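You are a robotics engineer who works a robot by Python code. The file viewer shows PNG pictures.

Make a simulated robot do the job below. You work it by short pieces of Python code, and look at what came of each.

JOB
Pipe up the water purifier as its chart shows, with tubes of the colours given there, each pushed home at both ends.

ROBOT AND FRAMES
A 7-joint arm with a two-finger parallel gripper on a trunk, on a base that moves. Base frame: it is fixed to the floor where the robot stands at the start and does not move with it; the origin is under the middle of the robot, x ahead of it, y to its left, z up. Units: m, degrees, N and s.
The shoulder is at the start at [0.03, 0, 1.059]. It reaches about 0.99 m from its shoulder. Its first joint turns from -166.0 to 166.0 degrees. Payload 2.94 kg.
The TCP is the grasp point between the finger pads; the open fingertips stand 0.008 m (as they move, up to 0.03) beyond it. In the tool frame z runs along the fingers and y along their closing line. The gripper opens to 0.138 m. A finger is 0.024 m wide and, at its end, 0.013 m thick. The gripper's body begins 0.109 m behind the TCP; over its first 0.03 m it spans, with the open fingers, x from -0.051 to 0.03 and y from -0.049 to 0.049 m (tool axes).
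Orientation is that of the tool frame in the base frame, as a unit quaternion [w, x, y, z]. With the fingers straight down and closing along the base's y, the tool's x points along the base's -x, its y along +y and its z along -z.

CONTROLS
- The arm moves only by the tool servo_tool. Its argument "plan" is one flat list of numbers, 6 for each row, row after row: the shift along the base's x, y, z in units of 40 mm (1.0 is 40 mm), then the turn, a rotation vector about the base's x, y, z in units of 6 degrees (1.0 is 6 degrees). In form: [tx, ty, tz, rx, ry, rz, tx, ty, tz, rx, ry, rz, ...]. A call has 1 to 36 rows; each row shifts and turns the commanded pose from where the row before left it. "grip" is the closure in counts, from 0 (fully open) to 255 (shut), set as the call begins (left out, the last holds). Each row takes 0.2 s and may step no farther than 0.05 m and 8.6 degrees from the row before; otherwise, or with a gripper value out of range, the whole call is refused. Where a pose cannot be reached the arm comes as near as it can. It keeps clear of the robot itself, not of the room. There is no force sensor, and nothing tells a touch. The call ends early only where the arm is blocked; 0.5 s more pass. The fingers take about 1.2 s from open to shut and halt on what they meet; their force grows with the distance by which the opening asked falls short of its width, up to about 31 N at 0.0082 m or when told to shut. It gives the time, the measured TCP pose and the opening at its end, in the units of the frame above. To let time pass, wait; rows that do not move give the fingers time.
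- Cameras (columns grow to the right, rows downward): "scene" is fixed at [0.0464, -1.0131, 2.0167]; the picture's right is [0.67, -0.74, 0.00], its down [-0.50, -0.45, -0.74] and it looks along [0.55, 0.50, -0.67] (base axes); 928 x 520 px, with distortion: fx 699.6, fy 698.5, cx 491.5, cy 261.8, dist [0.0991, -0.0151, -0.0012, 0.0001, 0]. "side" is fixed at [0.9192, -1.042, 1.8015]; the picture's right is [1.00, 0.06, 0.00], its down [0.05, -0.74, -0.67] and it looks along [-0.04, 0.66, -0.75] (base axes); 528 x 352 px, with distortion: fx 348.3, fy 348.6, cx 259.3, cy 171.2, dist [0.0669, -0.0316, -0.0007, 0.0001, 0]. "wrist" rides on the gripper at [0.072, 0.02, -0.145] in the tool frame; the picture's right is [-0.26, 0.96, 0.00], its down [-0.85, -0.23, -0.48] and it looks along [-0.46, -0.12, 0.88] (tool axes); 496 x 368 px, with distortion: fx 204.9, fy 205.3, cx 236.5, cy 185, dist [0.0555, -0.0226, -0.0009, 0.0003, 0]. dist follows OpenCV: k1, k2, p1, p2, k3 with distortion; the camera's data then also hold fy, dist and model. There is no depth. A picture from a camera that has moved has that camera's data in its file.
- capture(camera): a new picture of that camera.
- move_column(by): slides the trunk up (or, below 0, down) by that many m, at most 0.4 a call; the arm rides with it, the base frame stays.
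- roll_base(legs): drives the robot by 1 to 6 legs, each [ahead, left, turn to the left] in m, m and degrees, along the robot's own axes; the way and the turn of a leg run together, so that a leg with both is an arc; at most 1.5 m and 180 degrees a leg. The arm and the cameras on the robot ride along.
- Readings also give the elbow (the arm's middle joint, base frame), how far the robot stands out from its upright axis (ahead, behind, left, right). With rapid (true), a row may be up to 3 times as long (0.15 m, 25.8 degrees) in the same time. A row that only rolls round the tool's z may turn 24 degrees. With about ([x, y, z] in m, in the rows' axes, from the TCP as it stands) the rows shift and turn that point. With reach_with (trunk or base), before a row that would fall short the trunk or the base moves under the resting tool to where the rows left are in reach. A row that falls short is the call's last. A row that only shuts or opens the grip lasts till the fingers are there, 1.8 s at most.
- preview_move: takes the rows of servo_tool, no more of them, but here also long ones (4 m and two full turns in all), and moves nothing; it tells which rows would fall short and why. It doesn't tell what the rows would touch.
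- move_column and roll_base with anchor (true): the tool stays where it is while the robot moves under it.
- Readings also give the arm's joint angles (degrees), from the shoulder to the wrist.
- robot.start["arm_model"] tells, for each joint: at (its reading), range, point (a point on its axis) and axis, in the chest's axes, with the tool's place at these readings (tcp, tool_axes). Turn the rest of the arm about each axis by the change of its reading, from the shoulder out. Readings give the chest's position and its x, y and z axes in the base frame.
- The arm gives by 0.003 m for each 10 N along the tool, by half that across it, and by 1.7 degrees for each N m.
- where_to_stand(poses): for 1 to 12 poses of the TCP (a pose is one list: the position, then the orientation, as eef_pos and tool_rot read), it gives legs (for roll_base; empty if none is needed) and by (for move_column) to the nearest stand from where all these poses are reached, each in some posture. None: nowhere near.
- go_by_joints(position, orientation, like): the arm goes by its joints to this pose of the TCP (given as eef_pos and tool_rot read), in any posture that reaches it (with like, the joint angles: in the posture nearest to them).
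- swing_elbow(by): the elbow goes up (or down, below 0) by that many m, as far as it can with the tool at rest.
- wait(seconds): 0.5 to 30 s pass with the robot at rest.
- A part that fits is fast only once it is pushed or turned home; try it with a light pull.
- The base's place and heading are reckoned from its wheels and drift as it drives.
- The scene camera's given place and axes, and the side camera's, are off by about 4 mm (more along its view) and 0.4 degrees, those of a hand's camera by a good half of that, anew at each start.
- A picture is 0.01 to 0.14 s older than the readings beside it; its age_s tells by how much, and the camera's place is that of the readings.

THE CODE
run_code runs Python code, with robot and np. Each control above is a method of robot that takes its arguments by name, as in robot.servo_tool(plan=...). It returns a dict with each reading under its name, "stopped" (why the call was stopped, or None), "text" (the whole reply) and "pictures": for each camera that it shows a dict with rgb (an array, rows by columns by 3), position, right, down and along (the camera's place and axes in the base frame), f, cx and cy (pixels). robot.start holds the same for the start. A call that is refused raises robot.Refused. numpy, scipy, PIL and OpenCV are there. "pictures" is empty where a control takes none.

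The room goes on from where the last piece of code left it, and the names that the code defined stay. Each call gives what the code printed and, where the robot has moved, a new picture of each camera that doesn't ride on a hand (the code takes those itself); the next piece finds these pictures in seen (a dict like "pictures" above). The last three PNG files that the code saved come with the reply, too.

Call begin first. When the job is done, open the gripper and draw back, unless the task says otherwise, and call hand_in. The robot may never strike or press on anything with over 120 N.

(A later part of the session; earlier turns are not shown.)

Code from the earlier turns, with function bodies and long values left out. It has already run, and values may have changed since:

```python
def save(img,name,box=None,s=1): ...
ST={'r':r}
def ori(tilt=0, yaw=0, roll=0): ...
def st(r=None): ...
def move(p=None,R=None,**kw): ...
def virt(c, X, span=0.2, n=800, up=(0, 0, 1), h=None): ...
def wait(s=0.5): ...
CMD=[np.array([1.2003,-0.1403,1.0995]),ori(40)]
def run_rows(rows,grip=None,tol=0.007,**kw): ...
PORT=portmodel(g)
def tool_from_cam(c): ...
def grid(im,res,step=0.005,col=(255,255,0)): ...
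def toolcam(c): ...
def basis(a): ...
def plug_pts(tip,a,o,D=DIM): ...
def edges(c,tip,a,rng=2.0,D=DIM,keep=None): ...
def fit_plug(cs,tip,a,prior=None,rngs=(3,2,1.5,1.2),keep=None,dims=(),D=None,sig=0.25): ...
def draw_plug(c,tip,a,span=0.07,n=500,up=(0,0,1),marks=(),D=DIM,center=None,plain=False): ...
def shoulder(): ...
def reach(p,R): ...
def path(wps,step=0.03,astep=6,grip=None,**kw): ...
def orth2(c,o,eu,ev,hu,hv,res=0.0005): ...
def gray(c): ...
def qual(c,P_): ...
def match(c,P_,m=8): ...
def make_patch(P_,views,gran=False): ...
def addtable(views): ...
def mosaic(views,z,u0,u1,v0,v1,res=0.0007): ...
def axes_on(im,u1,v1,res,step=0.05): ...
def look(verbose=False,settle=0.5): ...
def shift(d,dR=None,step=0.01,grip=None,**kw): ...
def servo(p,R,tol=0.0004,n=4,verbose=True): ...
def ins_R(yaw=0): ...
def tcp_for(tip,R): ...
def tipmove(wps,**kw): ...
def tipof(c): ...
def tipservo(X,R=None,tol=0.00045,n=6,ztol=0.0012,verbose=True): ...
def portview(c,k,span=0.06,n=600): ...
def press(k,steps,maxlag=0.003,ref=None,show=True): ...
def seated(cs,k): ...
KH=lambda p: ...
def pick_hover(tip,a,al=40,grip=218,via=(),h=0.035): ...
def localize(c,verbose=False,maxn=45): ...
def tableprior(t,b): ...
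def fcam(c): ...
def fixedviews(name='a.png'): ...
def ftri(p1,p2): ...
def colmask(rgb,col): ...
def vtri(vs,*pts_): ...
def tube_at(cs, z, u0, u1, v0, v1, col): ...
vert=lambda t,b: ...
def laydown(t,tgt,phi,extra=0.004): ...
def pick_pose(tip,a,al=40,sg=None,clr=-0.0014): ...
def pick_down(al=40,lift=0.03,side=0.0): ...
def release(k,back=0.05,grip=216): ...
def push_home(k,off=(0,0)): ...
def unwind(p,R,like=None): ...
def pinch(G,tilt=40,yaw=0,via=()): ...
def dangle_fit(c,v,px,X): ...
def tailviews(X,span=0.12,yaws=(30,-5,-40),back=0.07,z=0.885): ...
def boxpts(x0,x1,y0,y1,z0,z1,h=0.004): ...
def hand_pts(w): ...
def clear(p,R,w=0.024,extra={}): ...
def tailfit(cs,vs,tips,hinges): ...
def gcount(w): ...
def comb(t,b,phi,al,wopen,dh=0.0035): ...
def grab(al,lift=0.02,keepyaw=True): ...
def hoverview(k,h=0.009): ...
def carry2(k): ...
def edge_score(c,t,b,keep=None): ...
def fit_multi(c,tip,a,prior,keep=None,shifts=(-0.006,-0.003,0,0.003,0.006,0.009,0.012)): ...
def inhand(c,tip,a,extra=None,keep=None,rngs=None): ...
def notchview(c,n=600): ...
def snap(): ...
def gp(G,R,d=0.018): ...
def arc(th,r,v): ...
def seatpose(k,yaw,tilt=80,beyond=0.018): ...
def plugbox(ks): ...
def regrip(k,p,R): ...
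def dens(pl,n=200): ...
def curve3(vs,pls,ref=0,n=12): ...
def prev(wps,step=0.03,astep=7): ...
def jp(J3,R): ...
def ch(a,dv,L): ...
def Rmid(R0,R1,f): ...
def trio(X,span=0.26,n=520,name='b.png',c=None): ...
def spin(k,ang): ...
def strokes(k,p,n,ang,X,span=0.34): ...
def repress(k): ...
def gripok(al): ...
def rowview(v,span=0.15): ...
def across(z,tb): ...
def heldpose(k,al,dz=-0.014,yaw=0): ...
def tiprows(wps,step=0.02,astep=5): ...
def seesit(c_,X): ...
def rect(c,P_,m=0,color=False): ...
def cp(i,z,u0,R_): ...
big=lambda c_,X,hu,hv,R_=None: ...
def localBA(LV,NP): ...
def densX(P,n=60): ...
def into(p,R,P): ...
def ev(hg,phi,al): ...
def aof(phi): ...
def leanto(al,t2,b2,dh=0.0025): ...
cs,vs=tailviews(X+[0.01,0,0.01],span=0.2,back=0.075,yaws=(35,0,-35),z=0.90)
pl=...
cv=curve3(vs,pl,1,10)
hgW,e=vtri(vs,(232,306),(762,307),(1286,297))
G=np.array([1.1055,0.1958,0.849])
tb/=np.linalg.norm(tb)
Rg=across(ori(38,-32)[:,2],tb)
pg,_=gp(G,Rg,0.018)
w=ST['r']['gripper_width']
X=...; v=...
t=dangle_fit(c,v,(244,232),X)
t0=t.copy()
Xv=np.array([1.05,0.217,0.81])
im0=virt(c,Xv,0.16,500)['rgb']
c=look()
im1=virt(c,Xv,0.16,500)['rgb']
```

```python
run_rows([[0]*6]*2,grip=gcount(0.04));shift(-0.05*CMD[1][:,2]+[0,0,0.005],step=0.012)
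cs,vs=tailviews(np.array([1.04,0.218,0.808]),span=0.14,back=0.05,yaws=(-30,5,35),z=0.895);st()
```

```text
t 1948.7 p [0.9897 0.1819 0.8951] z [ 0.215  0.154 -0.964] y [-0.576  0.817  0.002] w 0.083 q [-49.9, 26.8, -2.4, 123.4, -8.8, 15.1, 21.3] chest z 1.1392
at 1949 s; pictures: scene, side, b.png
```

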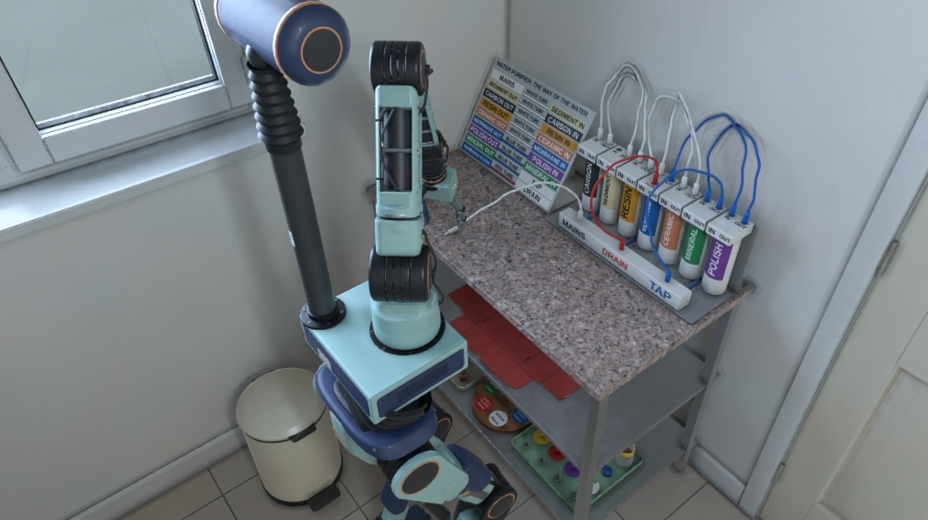

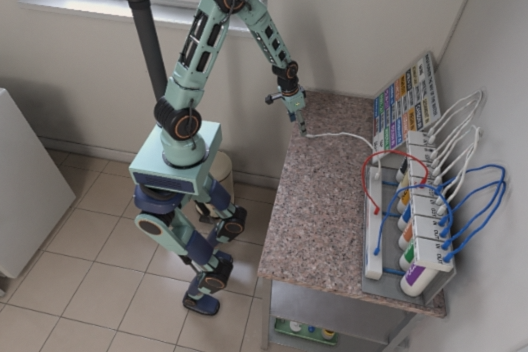

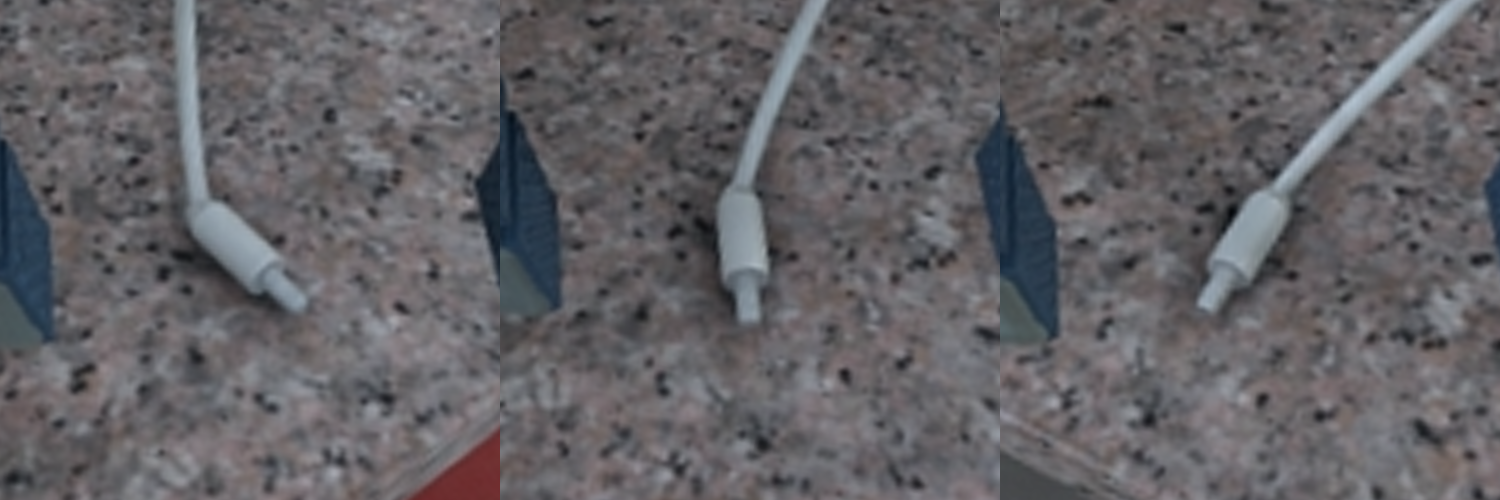

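```python
tW,bW=tailfit(cs,vs,[(303,306),(748,319),(1207,308)],[(199,208),(739,194),(1276,197)])
fixedviews()
REDL=np.array([ftri(pa,pb)[0] for pa,pb in [((580,432),(1388,474)),((535,402),(1358,428)),((508,350),(1345,370)),((520,290),(1375,320)),((560,247),(1430,303)),((615,231),(1495,315)),((660,245),(1540,355))]]);print(REDL.round(3))
for al in (10,30,40):
  for yaw in (0,-8):
    p,R=heldpose(2,al,yaw=yaw);print(al,yaw,'%.3f'%reach(p,R),into(p,R,REDL),clear(p,R,0.021,plugbox([1,3]))['finger'])
phi=np.degrees(np.arctan2(bW[1],bW[0]))%360
move([0.99,0.21,0.89],ori(0,phi-180),grip=gcount(0.026))
comb(tW,bW,phi,30,0.024)
tip,a=ST['plug'];c=ST['c'];t2,b2,info=fit_multi(c,tip,a,tableprior,None);print(t2,b2,info['rms'],info['n'],((t2-tW)*1000).round(1));ST['plug']=(t2,b2);st()
```

```text
0.0006 0.0003 [1.0164 0.219  0.8084] [-0.999  -0.0431  0.012 ] rms 0.68 [0.13 0.08 0.21] h 6.6 hinge [1.0628 0.221  0.8079] phi 182
[[ 1.298 -0.152  0.883]
 [ 1.258 -0.122  0.92 ]
 [ 1.23  -0.103  0.988]
 [ 1.244 -0.094  1.053]
 [ 1.286 -0.1    1.09 ]
 [ 1.341 -0.118  1.099]
 [ 1.386 -0.139  1.076]]
10 0 0.501 {'body': 48, 'box': 77, 'wrist': 56, 'cam': 102, 'link': 63} 3 heads, table 217
10 -8 0.518 {'body': 73, 'box': 97, 'wrist': 83, 'cam': 127, 'link': 78} 3 heads, table 217
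30 0 0.529 {'body': 52, 'box': 92, 'wrist': 65, 'cam': 100, 'link': 60} 3 heads, table 217
30 -8 0.544 {'body': 73, 'box': 106, 'wrist': 90, 'cam': 125, 'link': 76} 3 heads, table 217
40 0 0.561 {'body': 55, 'box': 104, 'wrist': 77, 'cam': 100, 'link': 65} 3 heads, table 217
40 -8 0.573 {'body': 73, 'box': 115, 'wrist': 99, 'cam': 126, 'link': 78} 3 heads, table 217
{'finger': '203 plate, table 3', 'body': '159 heads, table 112', 'cam': '256 chart, table 165'} {'finger': '202 plate, table -0', 'body': '157 heads, table 108', 'cam': '255 chart, table 161'}
at [-0.2 -0.4  3.7]
plug [1.016  0.2189 0.8086] [-0.9987 -0.0502  0.0072] rms 0.74
  scores [(45.2, -0.0), (44.9, -0.0), (44.3, -0.1), (26.7, -7.5), (22.6, 8.0)]
[1.0161 0.2189 0.8086] [-0.9987 -0.0506  0.0073] 0.6893210355876203 [39] [-0.3 -0.1  0.2]
t 1959.5 p [1.0584 0.2209 0.8356] z [-0.497 -0.024 -0.868] y [-0.05   0.999  0.001] w 0.0197 q [-34.7, 67.4, 1.7, 58.2, 14.6, 80.2, 27.5] chest z 1.1402
at 1960 s; pictures: scene, side, c.png, a.png, b.png
```

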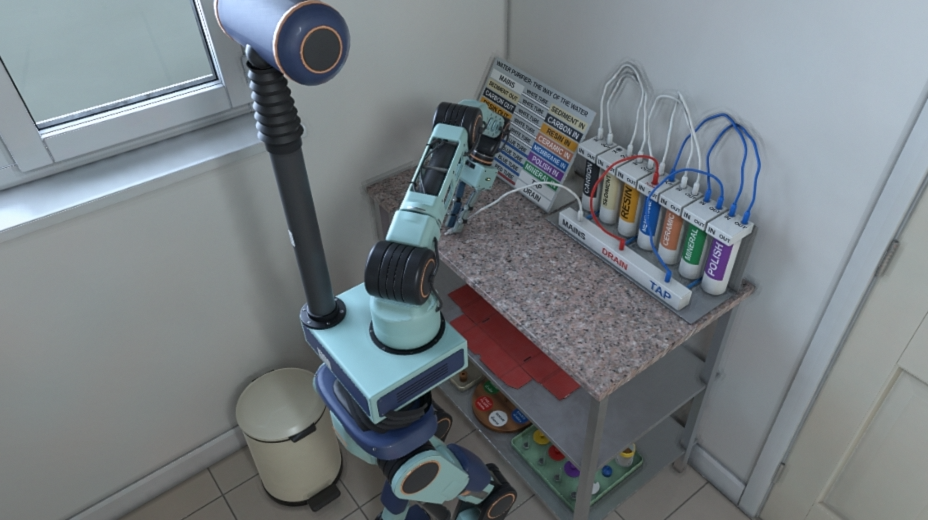

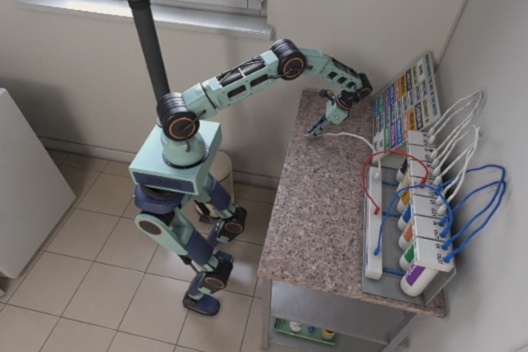

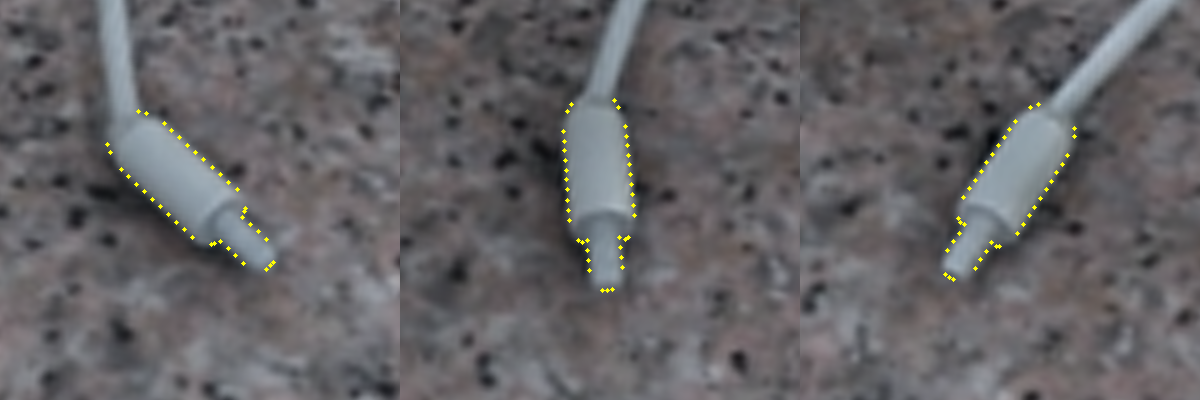

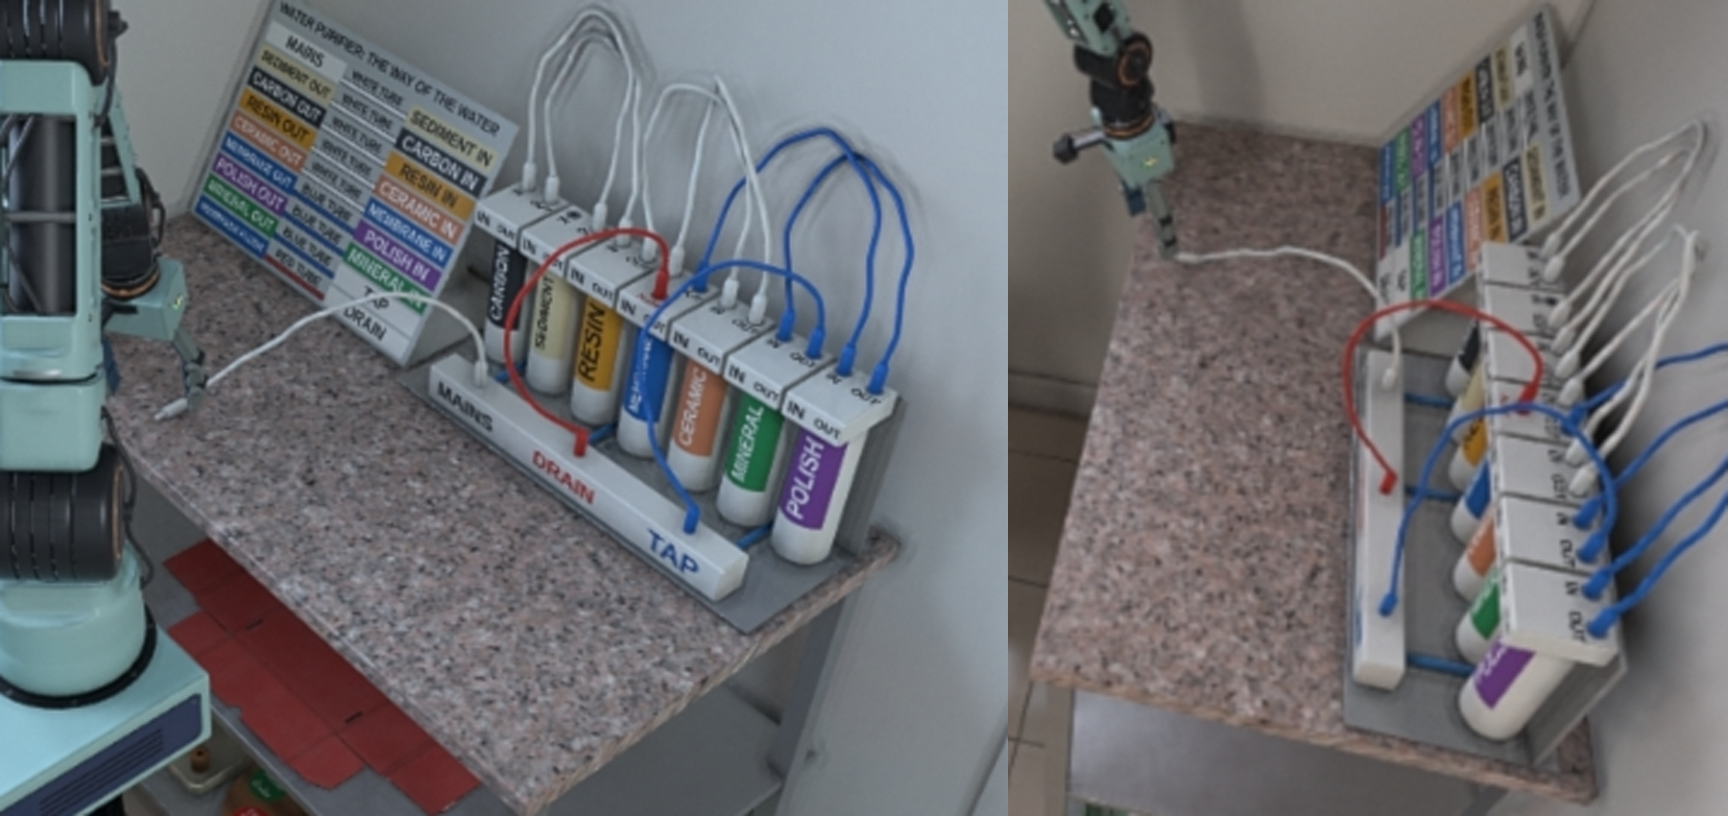

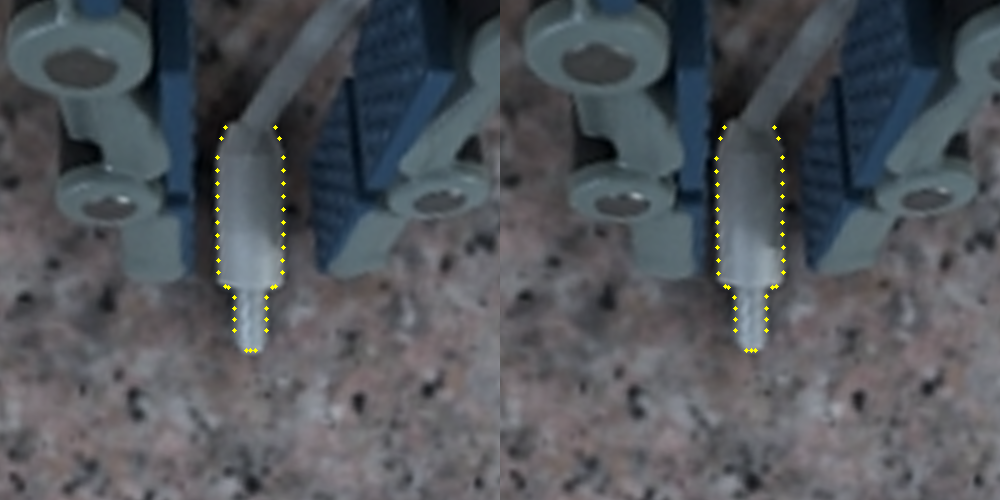

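```python
grab(30);assert gripok(30)
Ri=ins_R(0)
tipmove([([1.05,0.17,0.87],ori(-15,0)),([1.10,0.08,0.93],ori(15,0)),([1.17,-0.005,0.99],ori(40,0))],step=0.018,astep=5);wait(1);fixedviews();st()
```

```text
{'finger': '202 plate, table -0', 'body': '158 heads, table 108', 'cam': '255 chart, table 161'}
down [-0.83  0.14  0.13]
  scores [(36.8, -0.2), (36.1, -0.1), (21.0, -4.4), (20.7, -4.4), (15.6, 6.0)]
w 0.0121 tt [0.0229 0.0005 0.0393] alpha 29.5 [0.8706 0.0019 0.4921] rms 0.59 [27] tip beyond fingers 15.3
t 1970.1 p [ 1.1624 -0.0067  1.0372] z [ 0.645  0.003 -0.764] y [-0.005  1.     0.   ] w 0.0121 q [-72.3, 16.1, -52.8, 129.1, -38.7, 5.0, 62.7] chest z 1.1402
at 1970 s; pictures: scene, side, b.png, a.png
```

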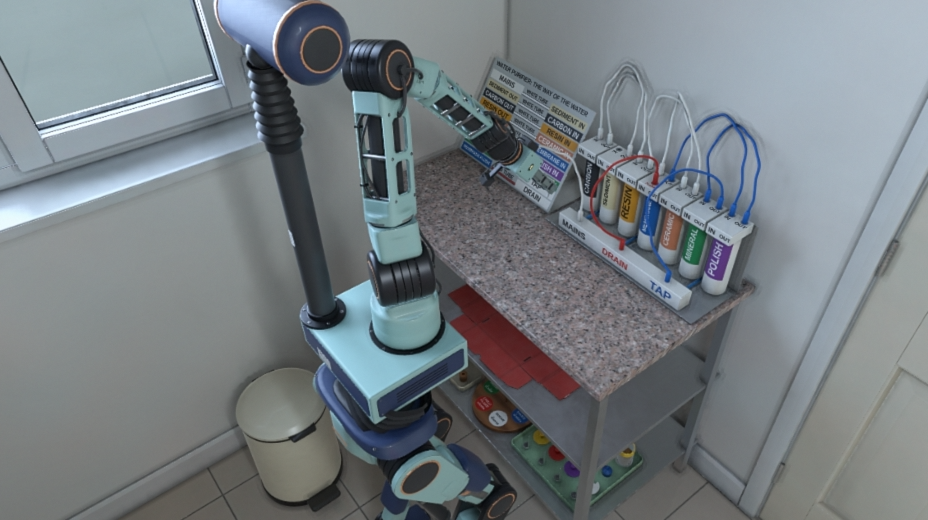

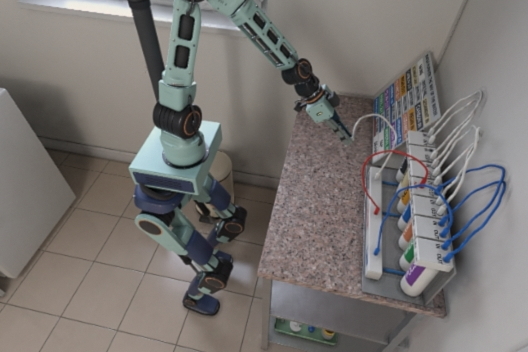

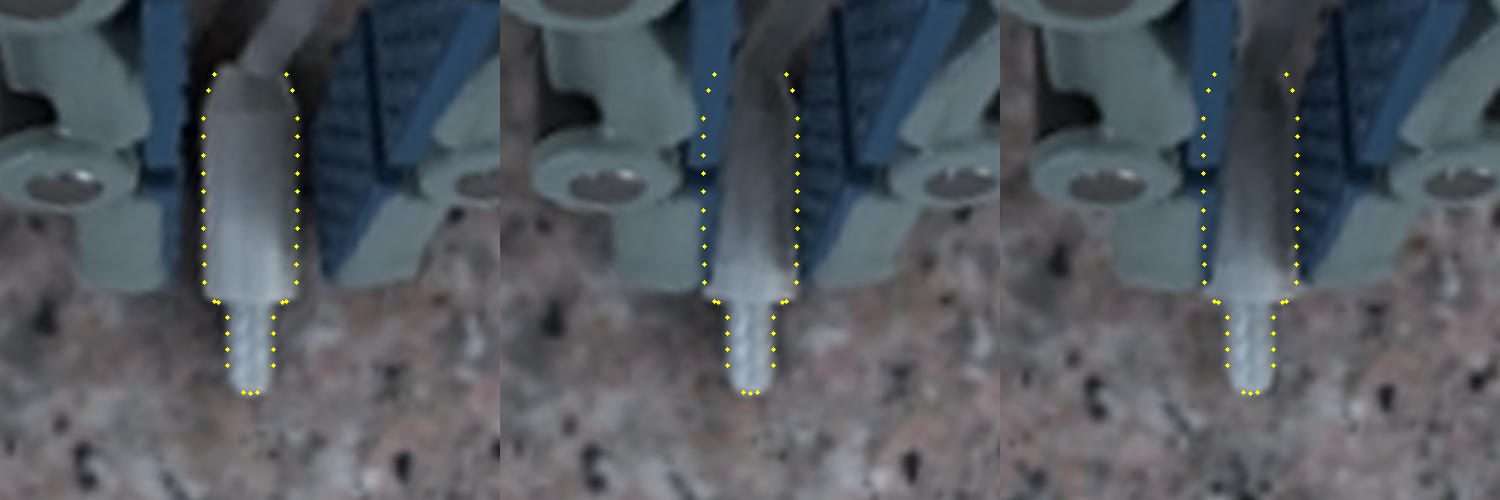

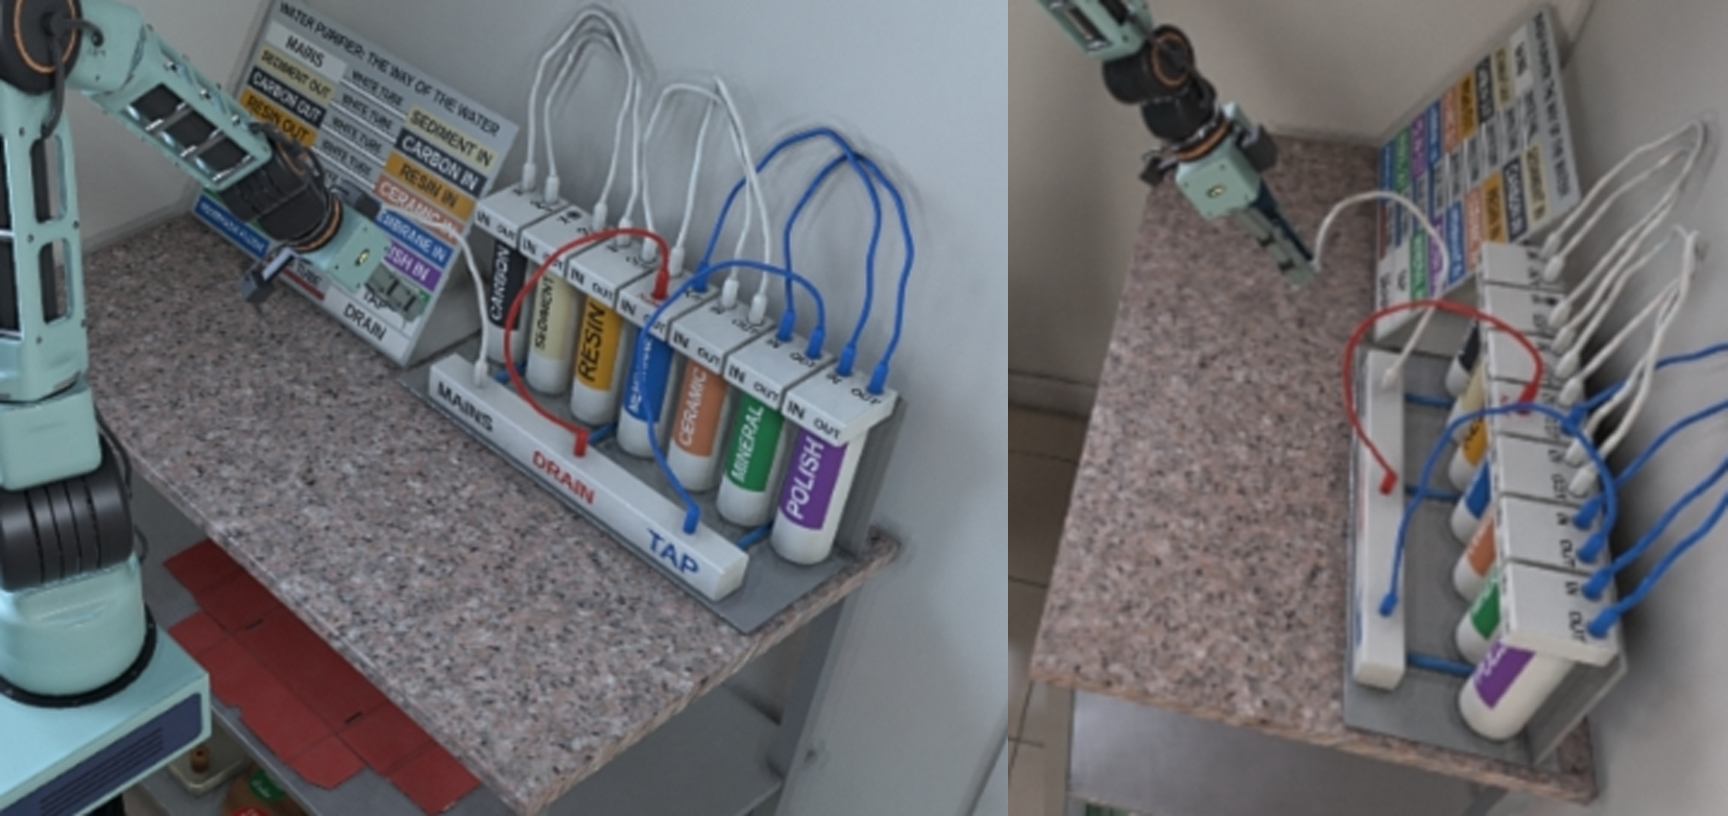

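```python
tipmove([([1.24,-0.02,1.035],ori(54,0)),([1.30,-0.02,1.055],Ri)],step=0.015,astep=4);wait(0.5)
trio([1.33,0.05,1.02],span=0.3,name='b.png')
tipmove([([1.35,-0.005,1.05],Ri)],step=0.012);wait(0.5);trio([1.34,0.05,1.02],span=0.3,name='c.png');fixedviews();st()
```

```text
t 1976.9 p [ 1.3269 -0.0063  1.0915] z [ 0.87   0.002 -0.492] y [-0.003  1.    -0.002] w 0.0121 q [-66.0, 40.4, -61.6, 111.6, -31.3, -15.2, 66.0] chest z 1.1402
at 1977 s; pictures: scene, side, b.png, c.png, a.png
```

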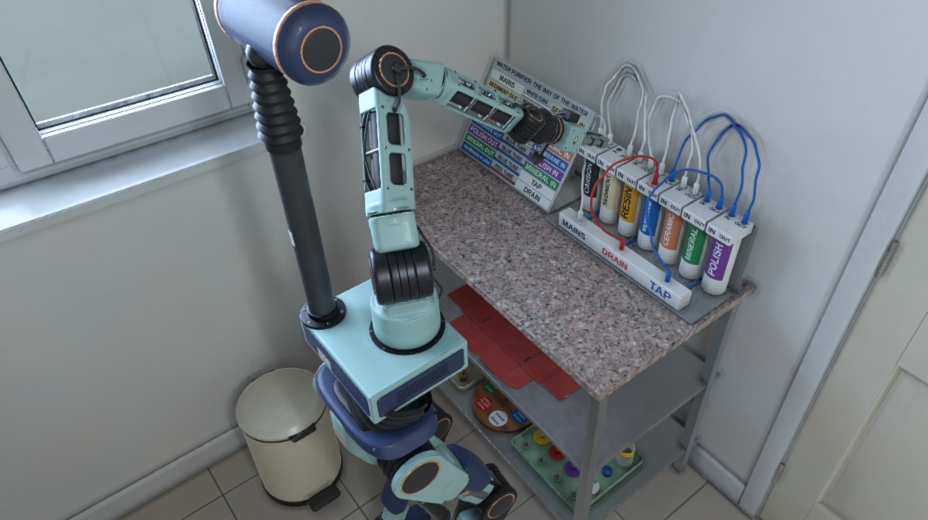

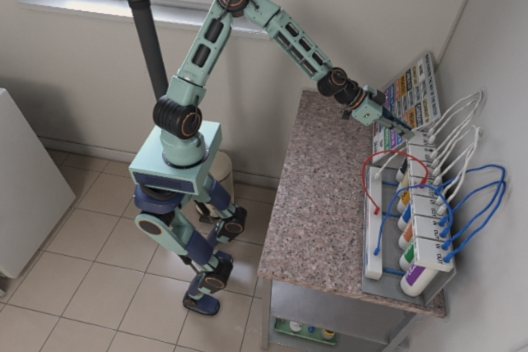

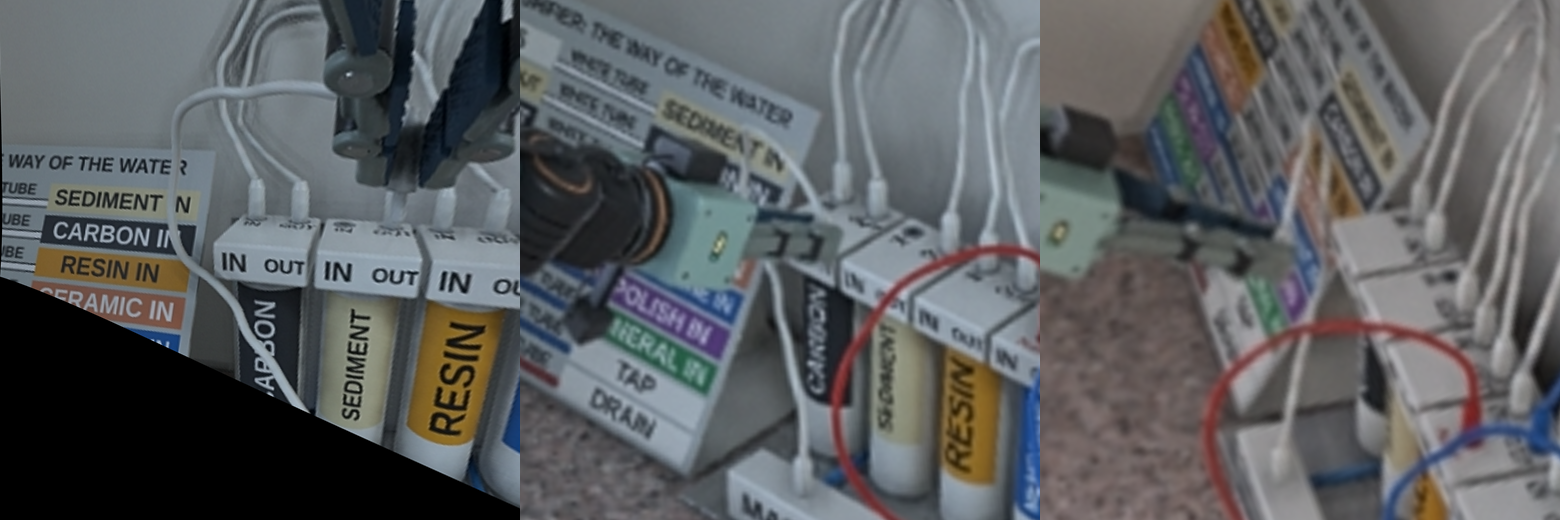

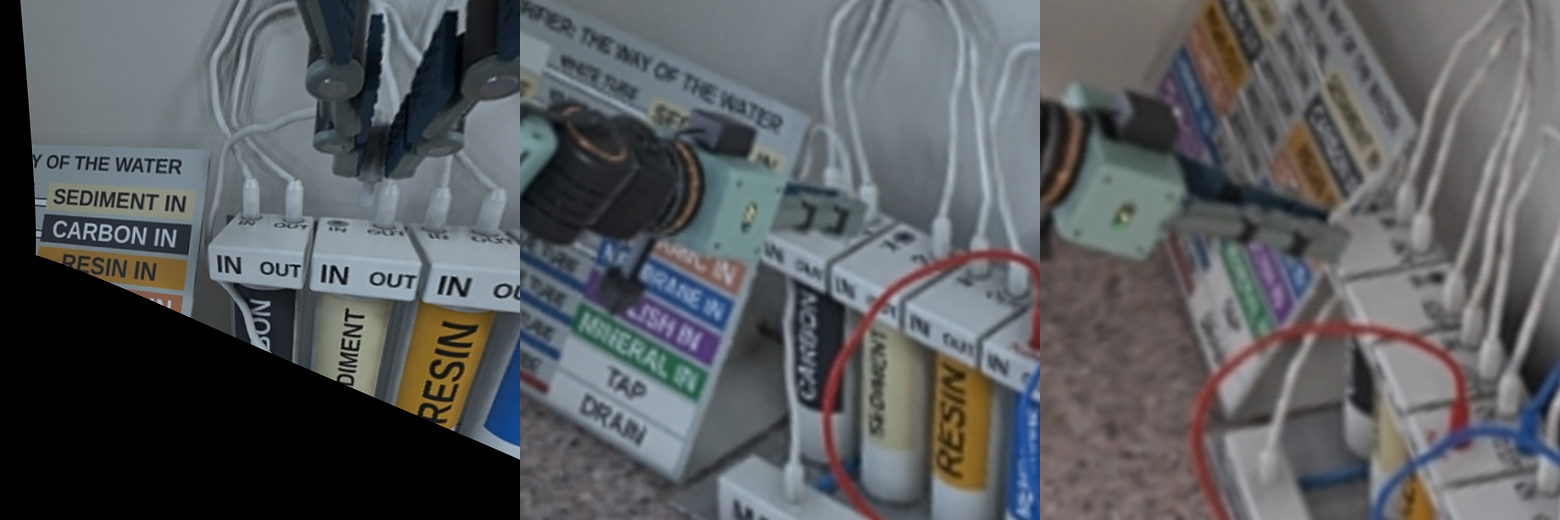

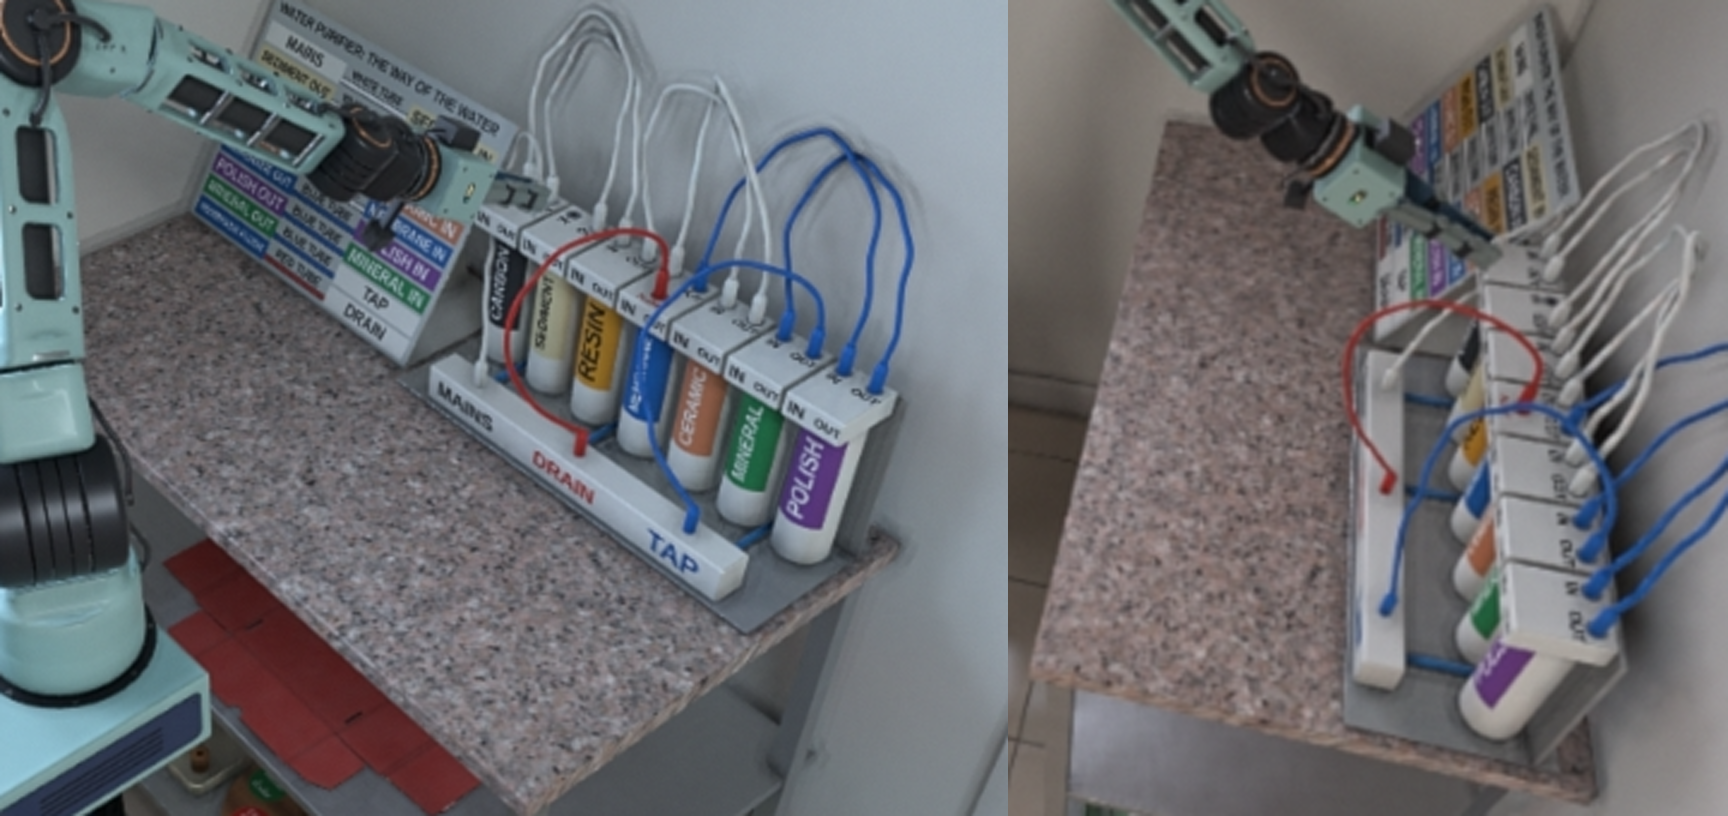

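```python
k=2
tipmove([([1.39,PORT[2][1],1.04],Ri)],step=0.01);trio([1.40,0.06,1.05],span=0.2,name='b.png')
tipmove([(PORT[2]+[0,0,0.015],Ri)],step=0.008);hoverview(2)
```

```text
tip e [ 1.86  0.33 -7.9 ] [-0.03  0.02  0.  ] n 6 [0.14 0.13 0.14]
 tip e [-0.94 -0.29  0.33] [0.04 0.1  0.  ] n 10 [0.12 0.12 0.12]
t 1982.4 p [1.4057 0.006  1.0636] z [ 0.87   0.003 -0.493] y [-0.004  1.    -0.001] w 0.0121 q [-51.2, 48.0, -49.7, 95.0, -35.7, -11.3, 71.2] chest z 1.1397
at 1982 s; pictures: scene, side, b.png, a.png, c.png
```

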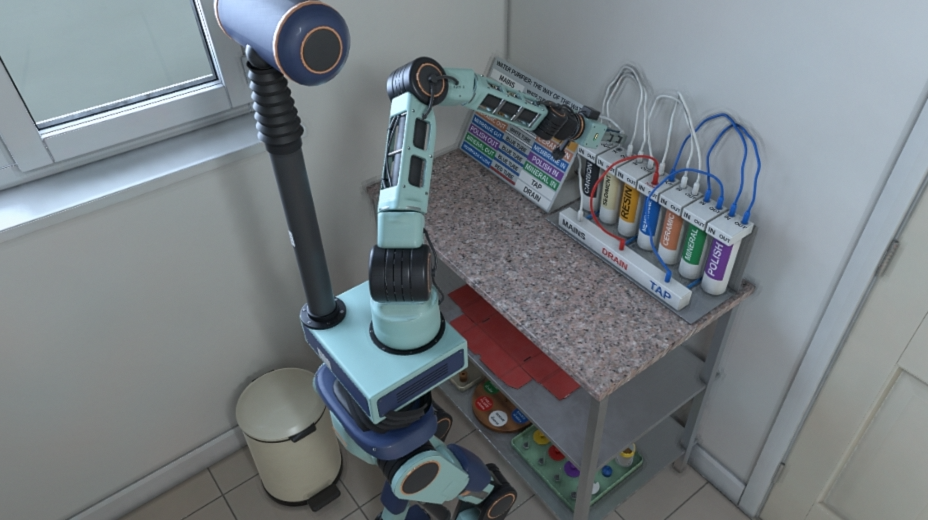

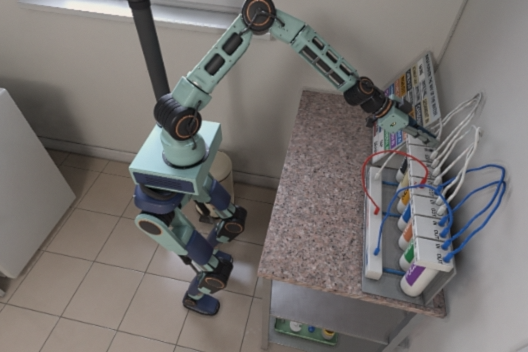

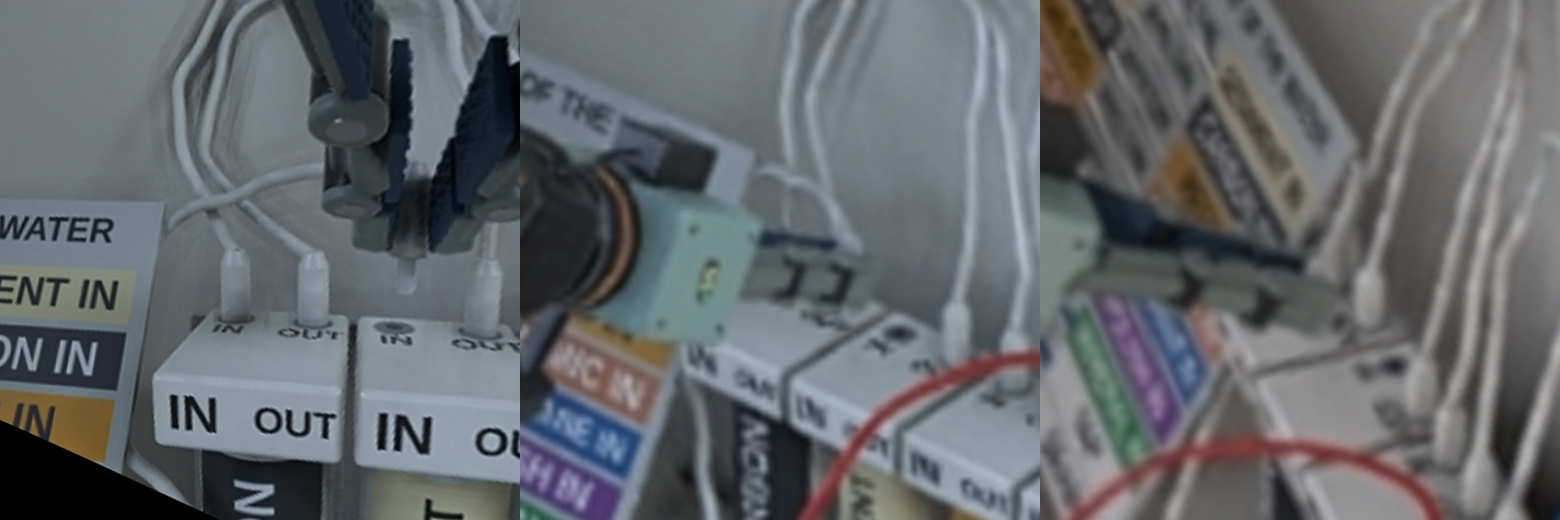

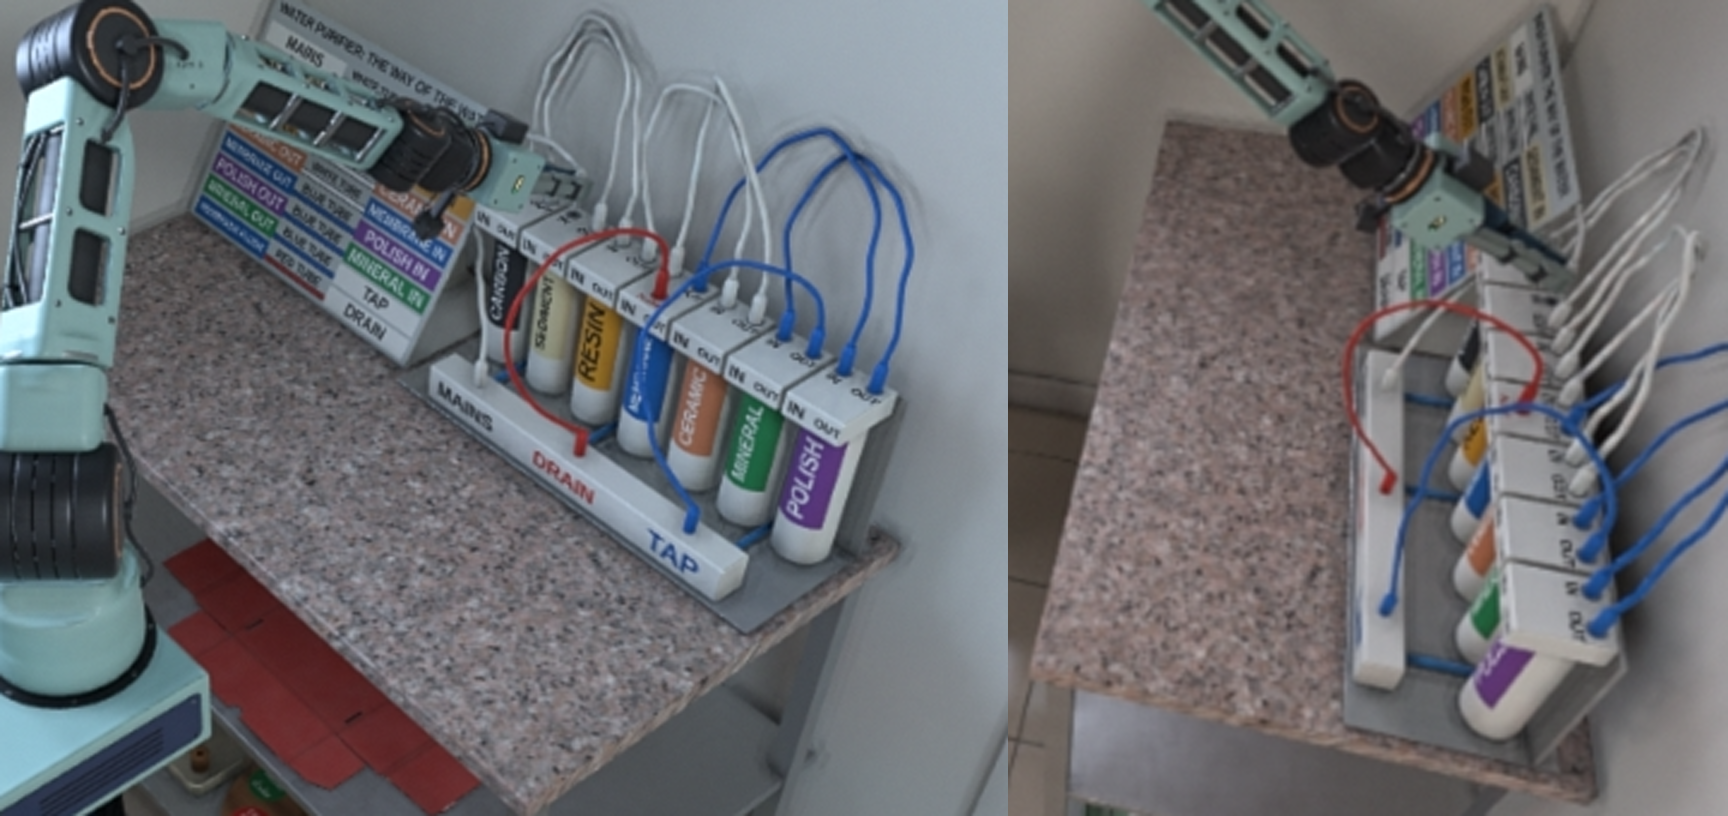

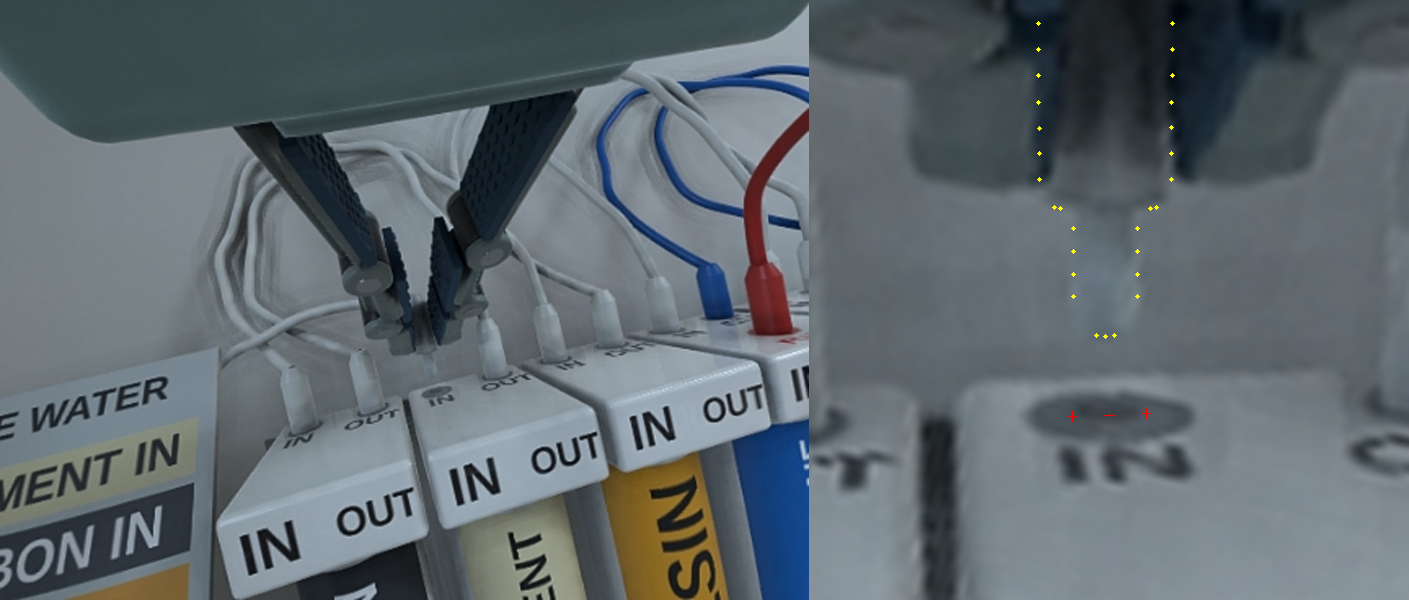

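```python
ok=push_home(2,(-0.0003,0.0001));print(ok);st()
```

```text
start [-0.26  0.06  2.72] n 6 [0.12 0.12 0.12]
 depth/lag: -0.7/-0.1(-0.2,0.1;6) 1.2/0.1(0.4,-0.3;6) 1.9/1.4(-0.2,-0.0;8) 3.1/2.2(-0.1,-0.1;6) 4.3/3.0(-0.1,-0.1;6) 6.9/2.4(-0.2,-0.1;6) 7.3/4.0(-0.3,0.0;8) 8.1/5.1(-0.1,-0.1;6) 8.3/6.9(-0.1,-0.1;6) 9.3/8.0(-0.2,-0.0;6) 12.8/6.5(-0.1,-0.1;6) 13.9/7.3(-0.1,-0.1;6) 13.9/9.4(-0.1,-0.1;6) 13.8/0.1(-0.3,-0.1;6) 13.8/-1.7(-0.3,-0.1;6) 13.7/5.1(-0.3,-0.0;6) 13.8/9.1(-0.2,-0.1;6) 13.8/0.8(-0.3,-0.1;6)
home 13.90, under the pull 13.79, at last 13.83, w 0.0121
True
t 2001.4 p [1.4041 0.0061 1.0407] z [ 0.871  0.004 -0.491] y [-0.004  1.    -0.   ] w 0.0121 q [-53.1, 52.2, -52.7, 95.8, -33.6, -14.5, 73.1] chest z 1.1392
at 2001 s; pictures: scene, side, c.png
```

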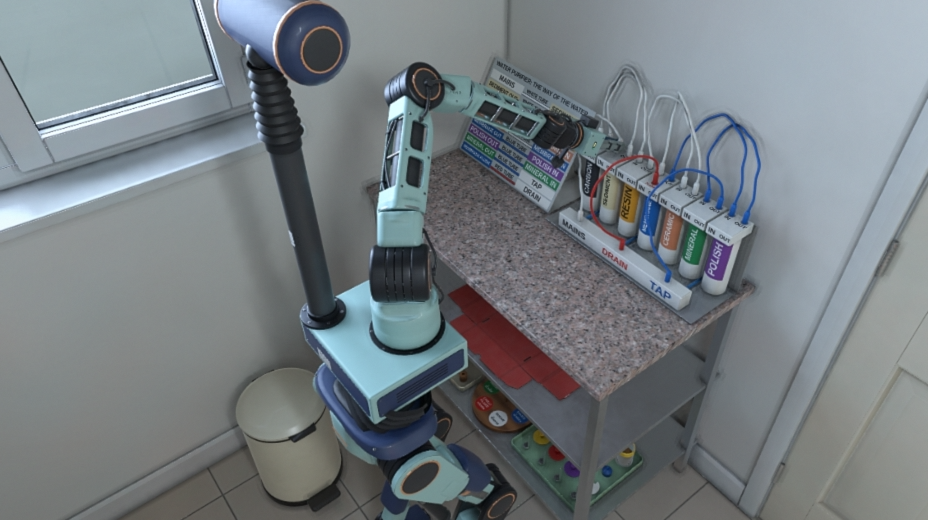

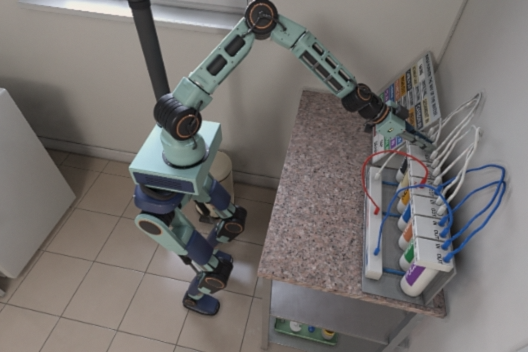

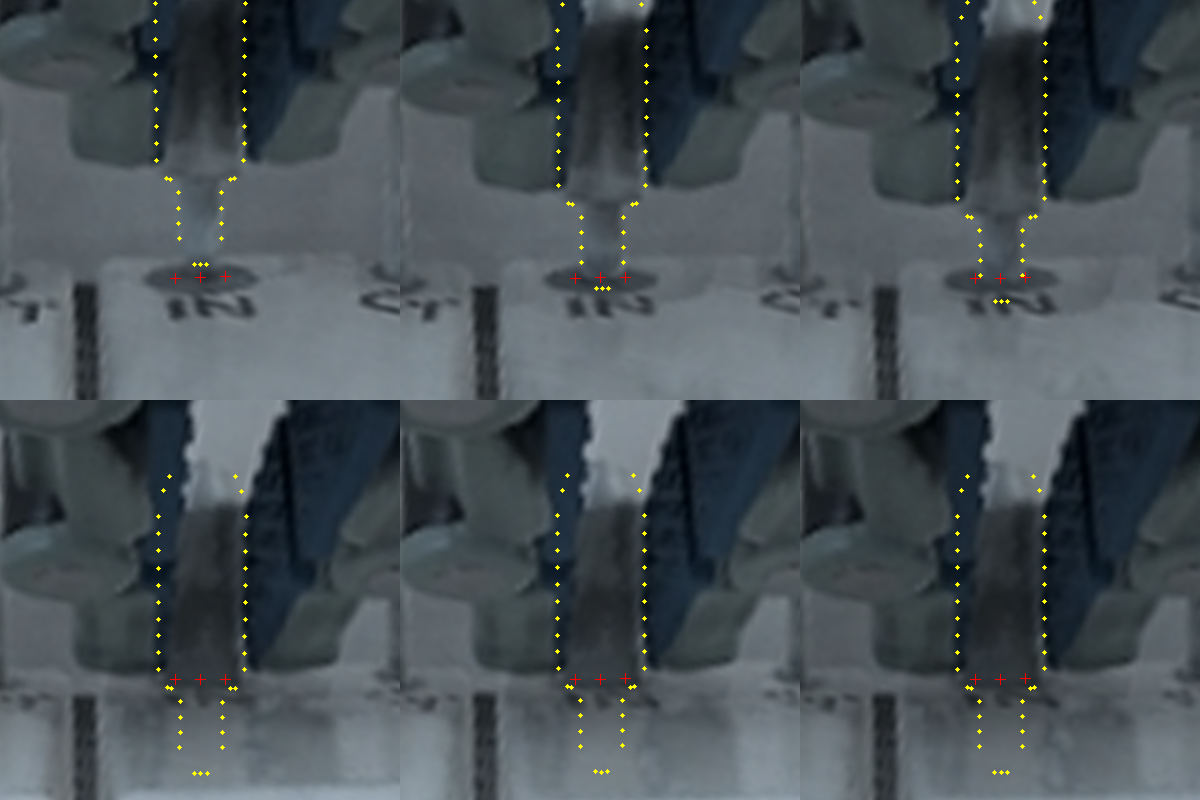

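```python
run_rows([[0]*6]*2,grip=220);shift([-0.015,0,0.003],step=0.008);shift([-0.017,0,0.005],step=0.008)
c=trio(PORT[2]+[-0.01,0.03,0.04],span=0.18);st()
```

```text
t 2004.6 p [1.3732 0.007  1.0505] z [ 0.871  0.004 -0.491] y [-0.004  1.    -0.   ] w 0.0183 q [-58.7, 49.9, -56.6, 102.5, -30.9, -16.3, 71.0] chest z 1.1393
at 2005 s; pictures: scene, side, b.png
```

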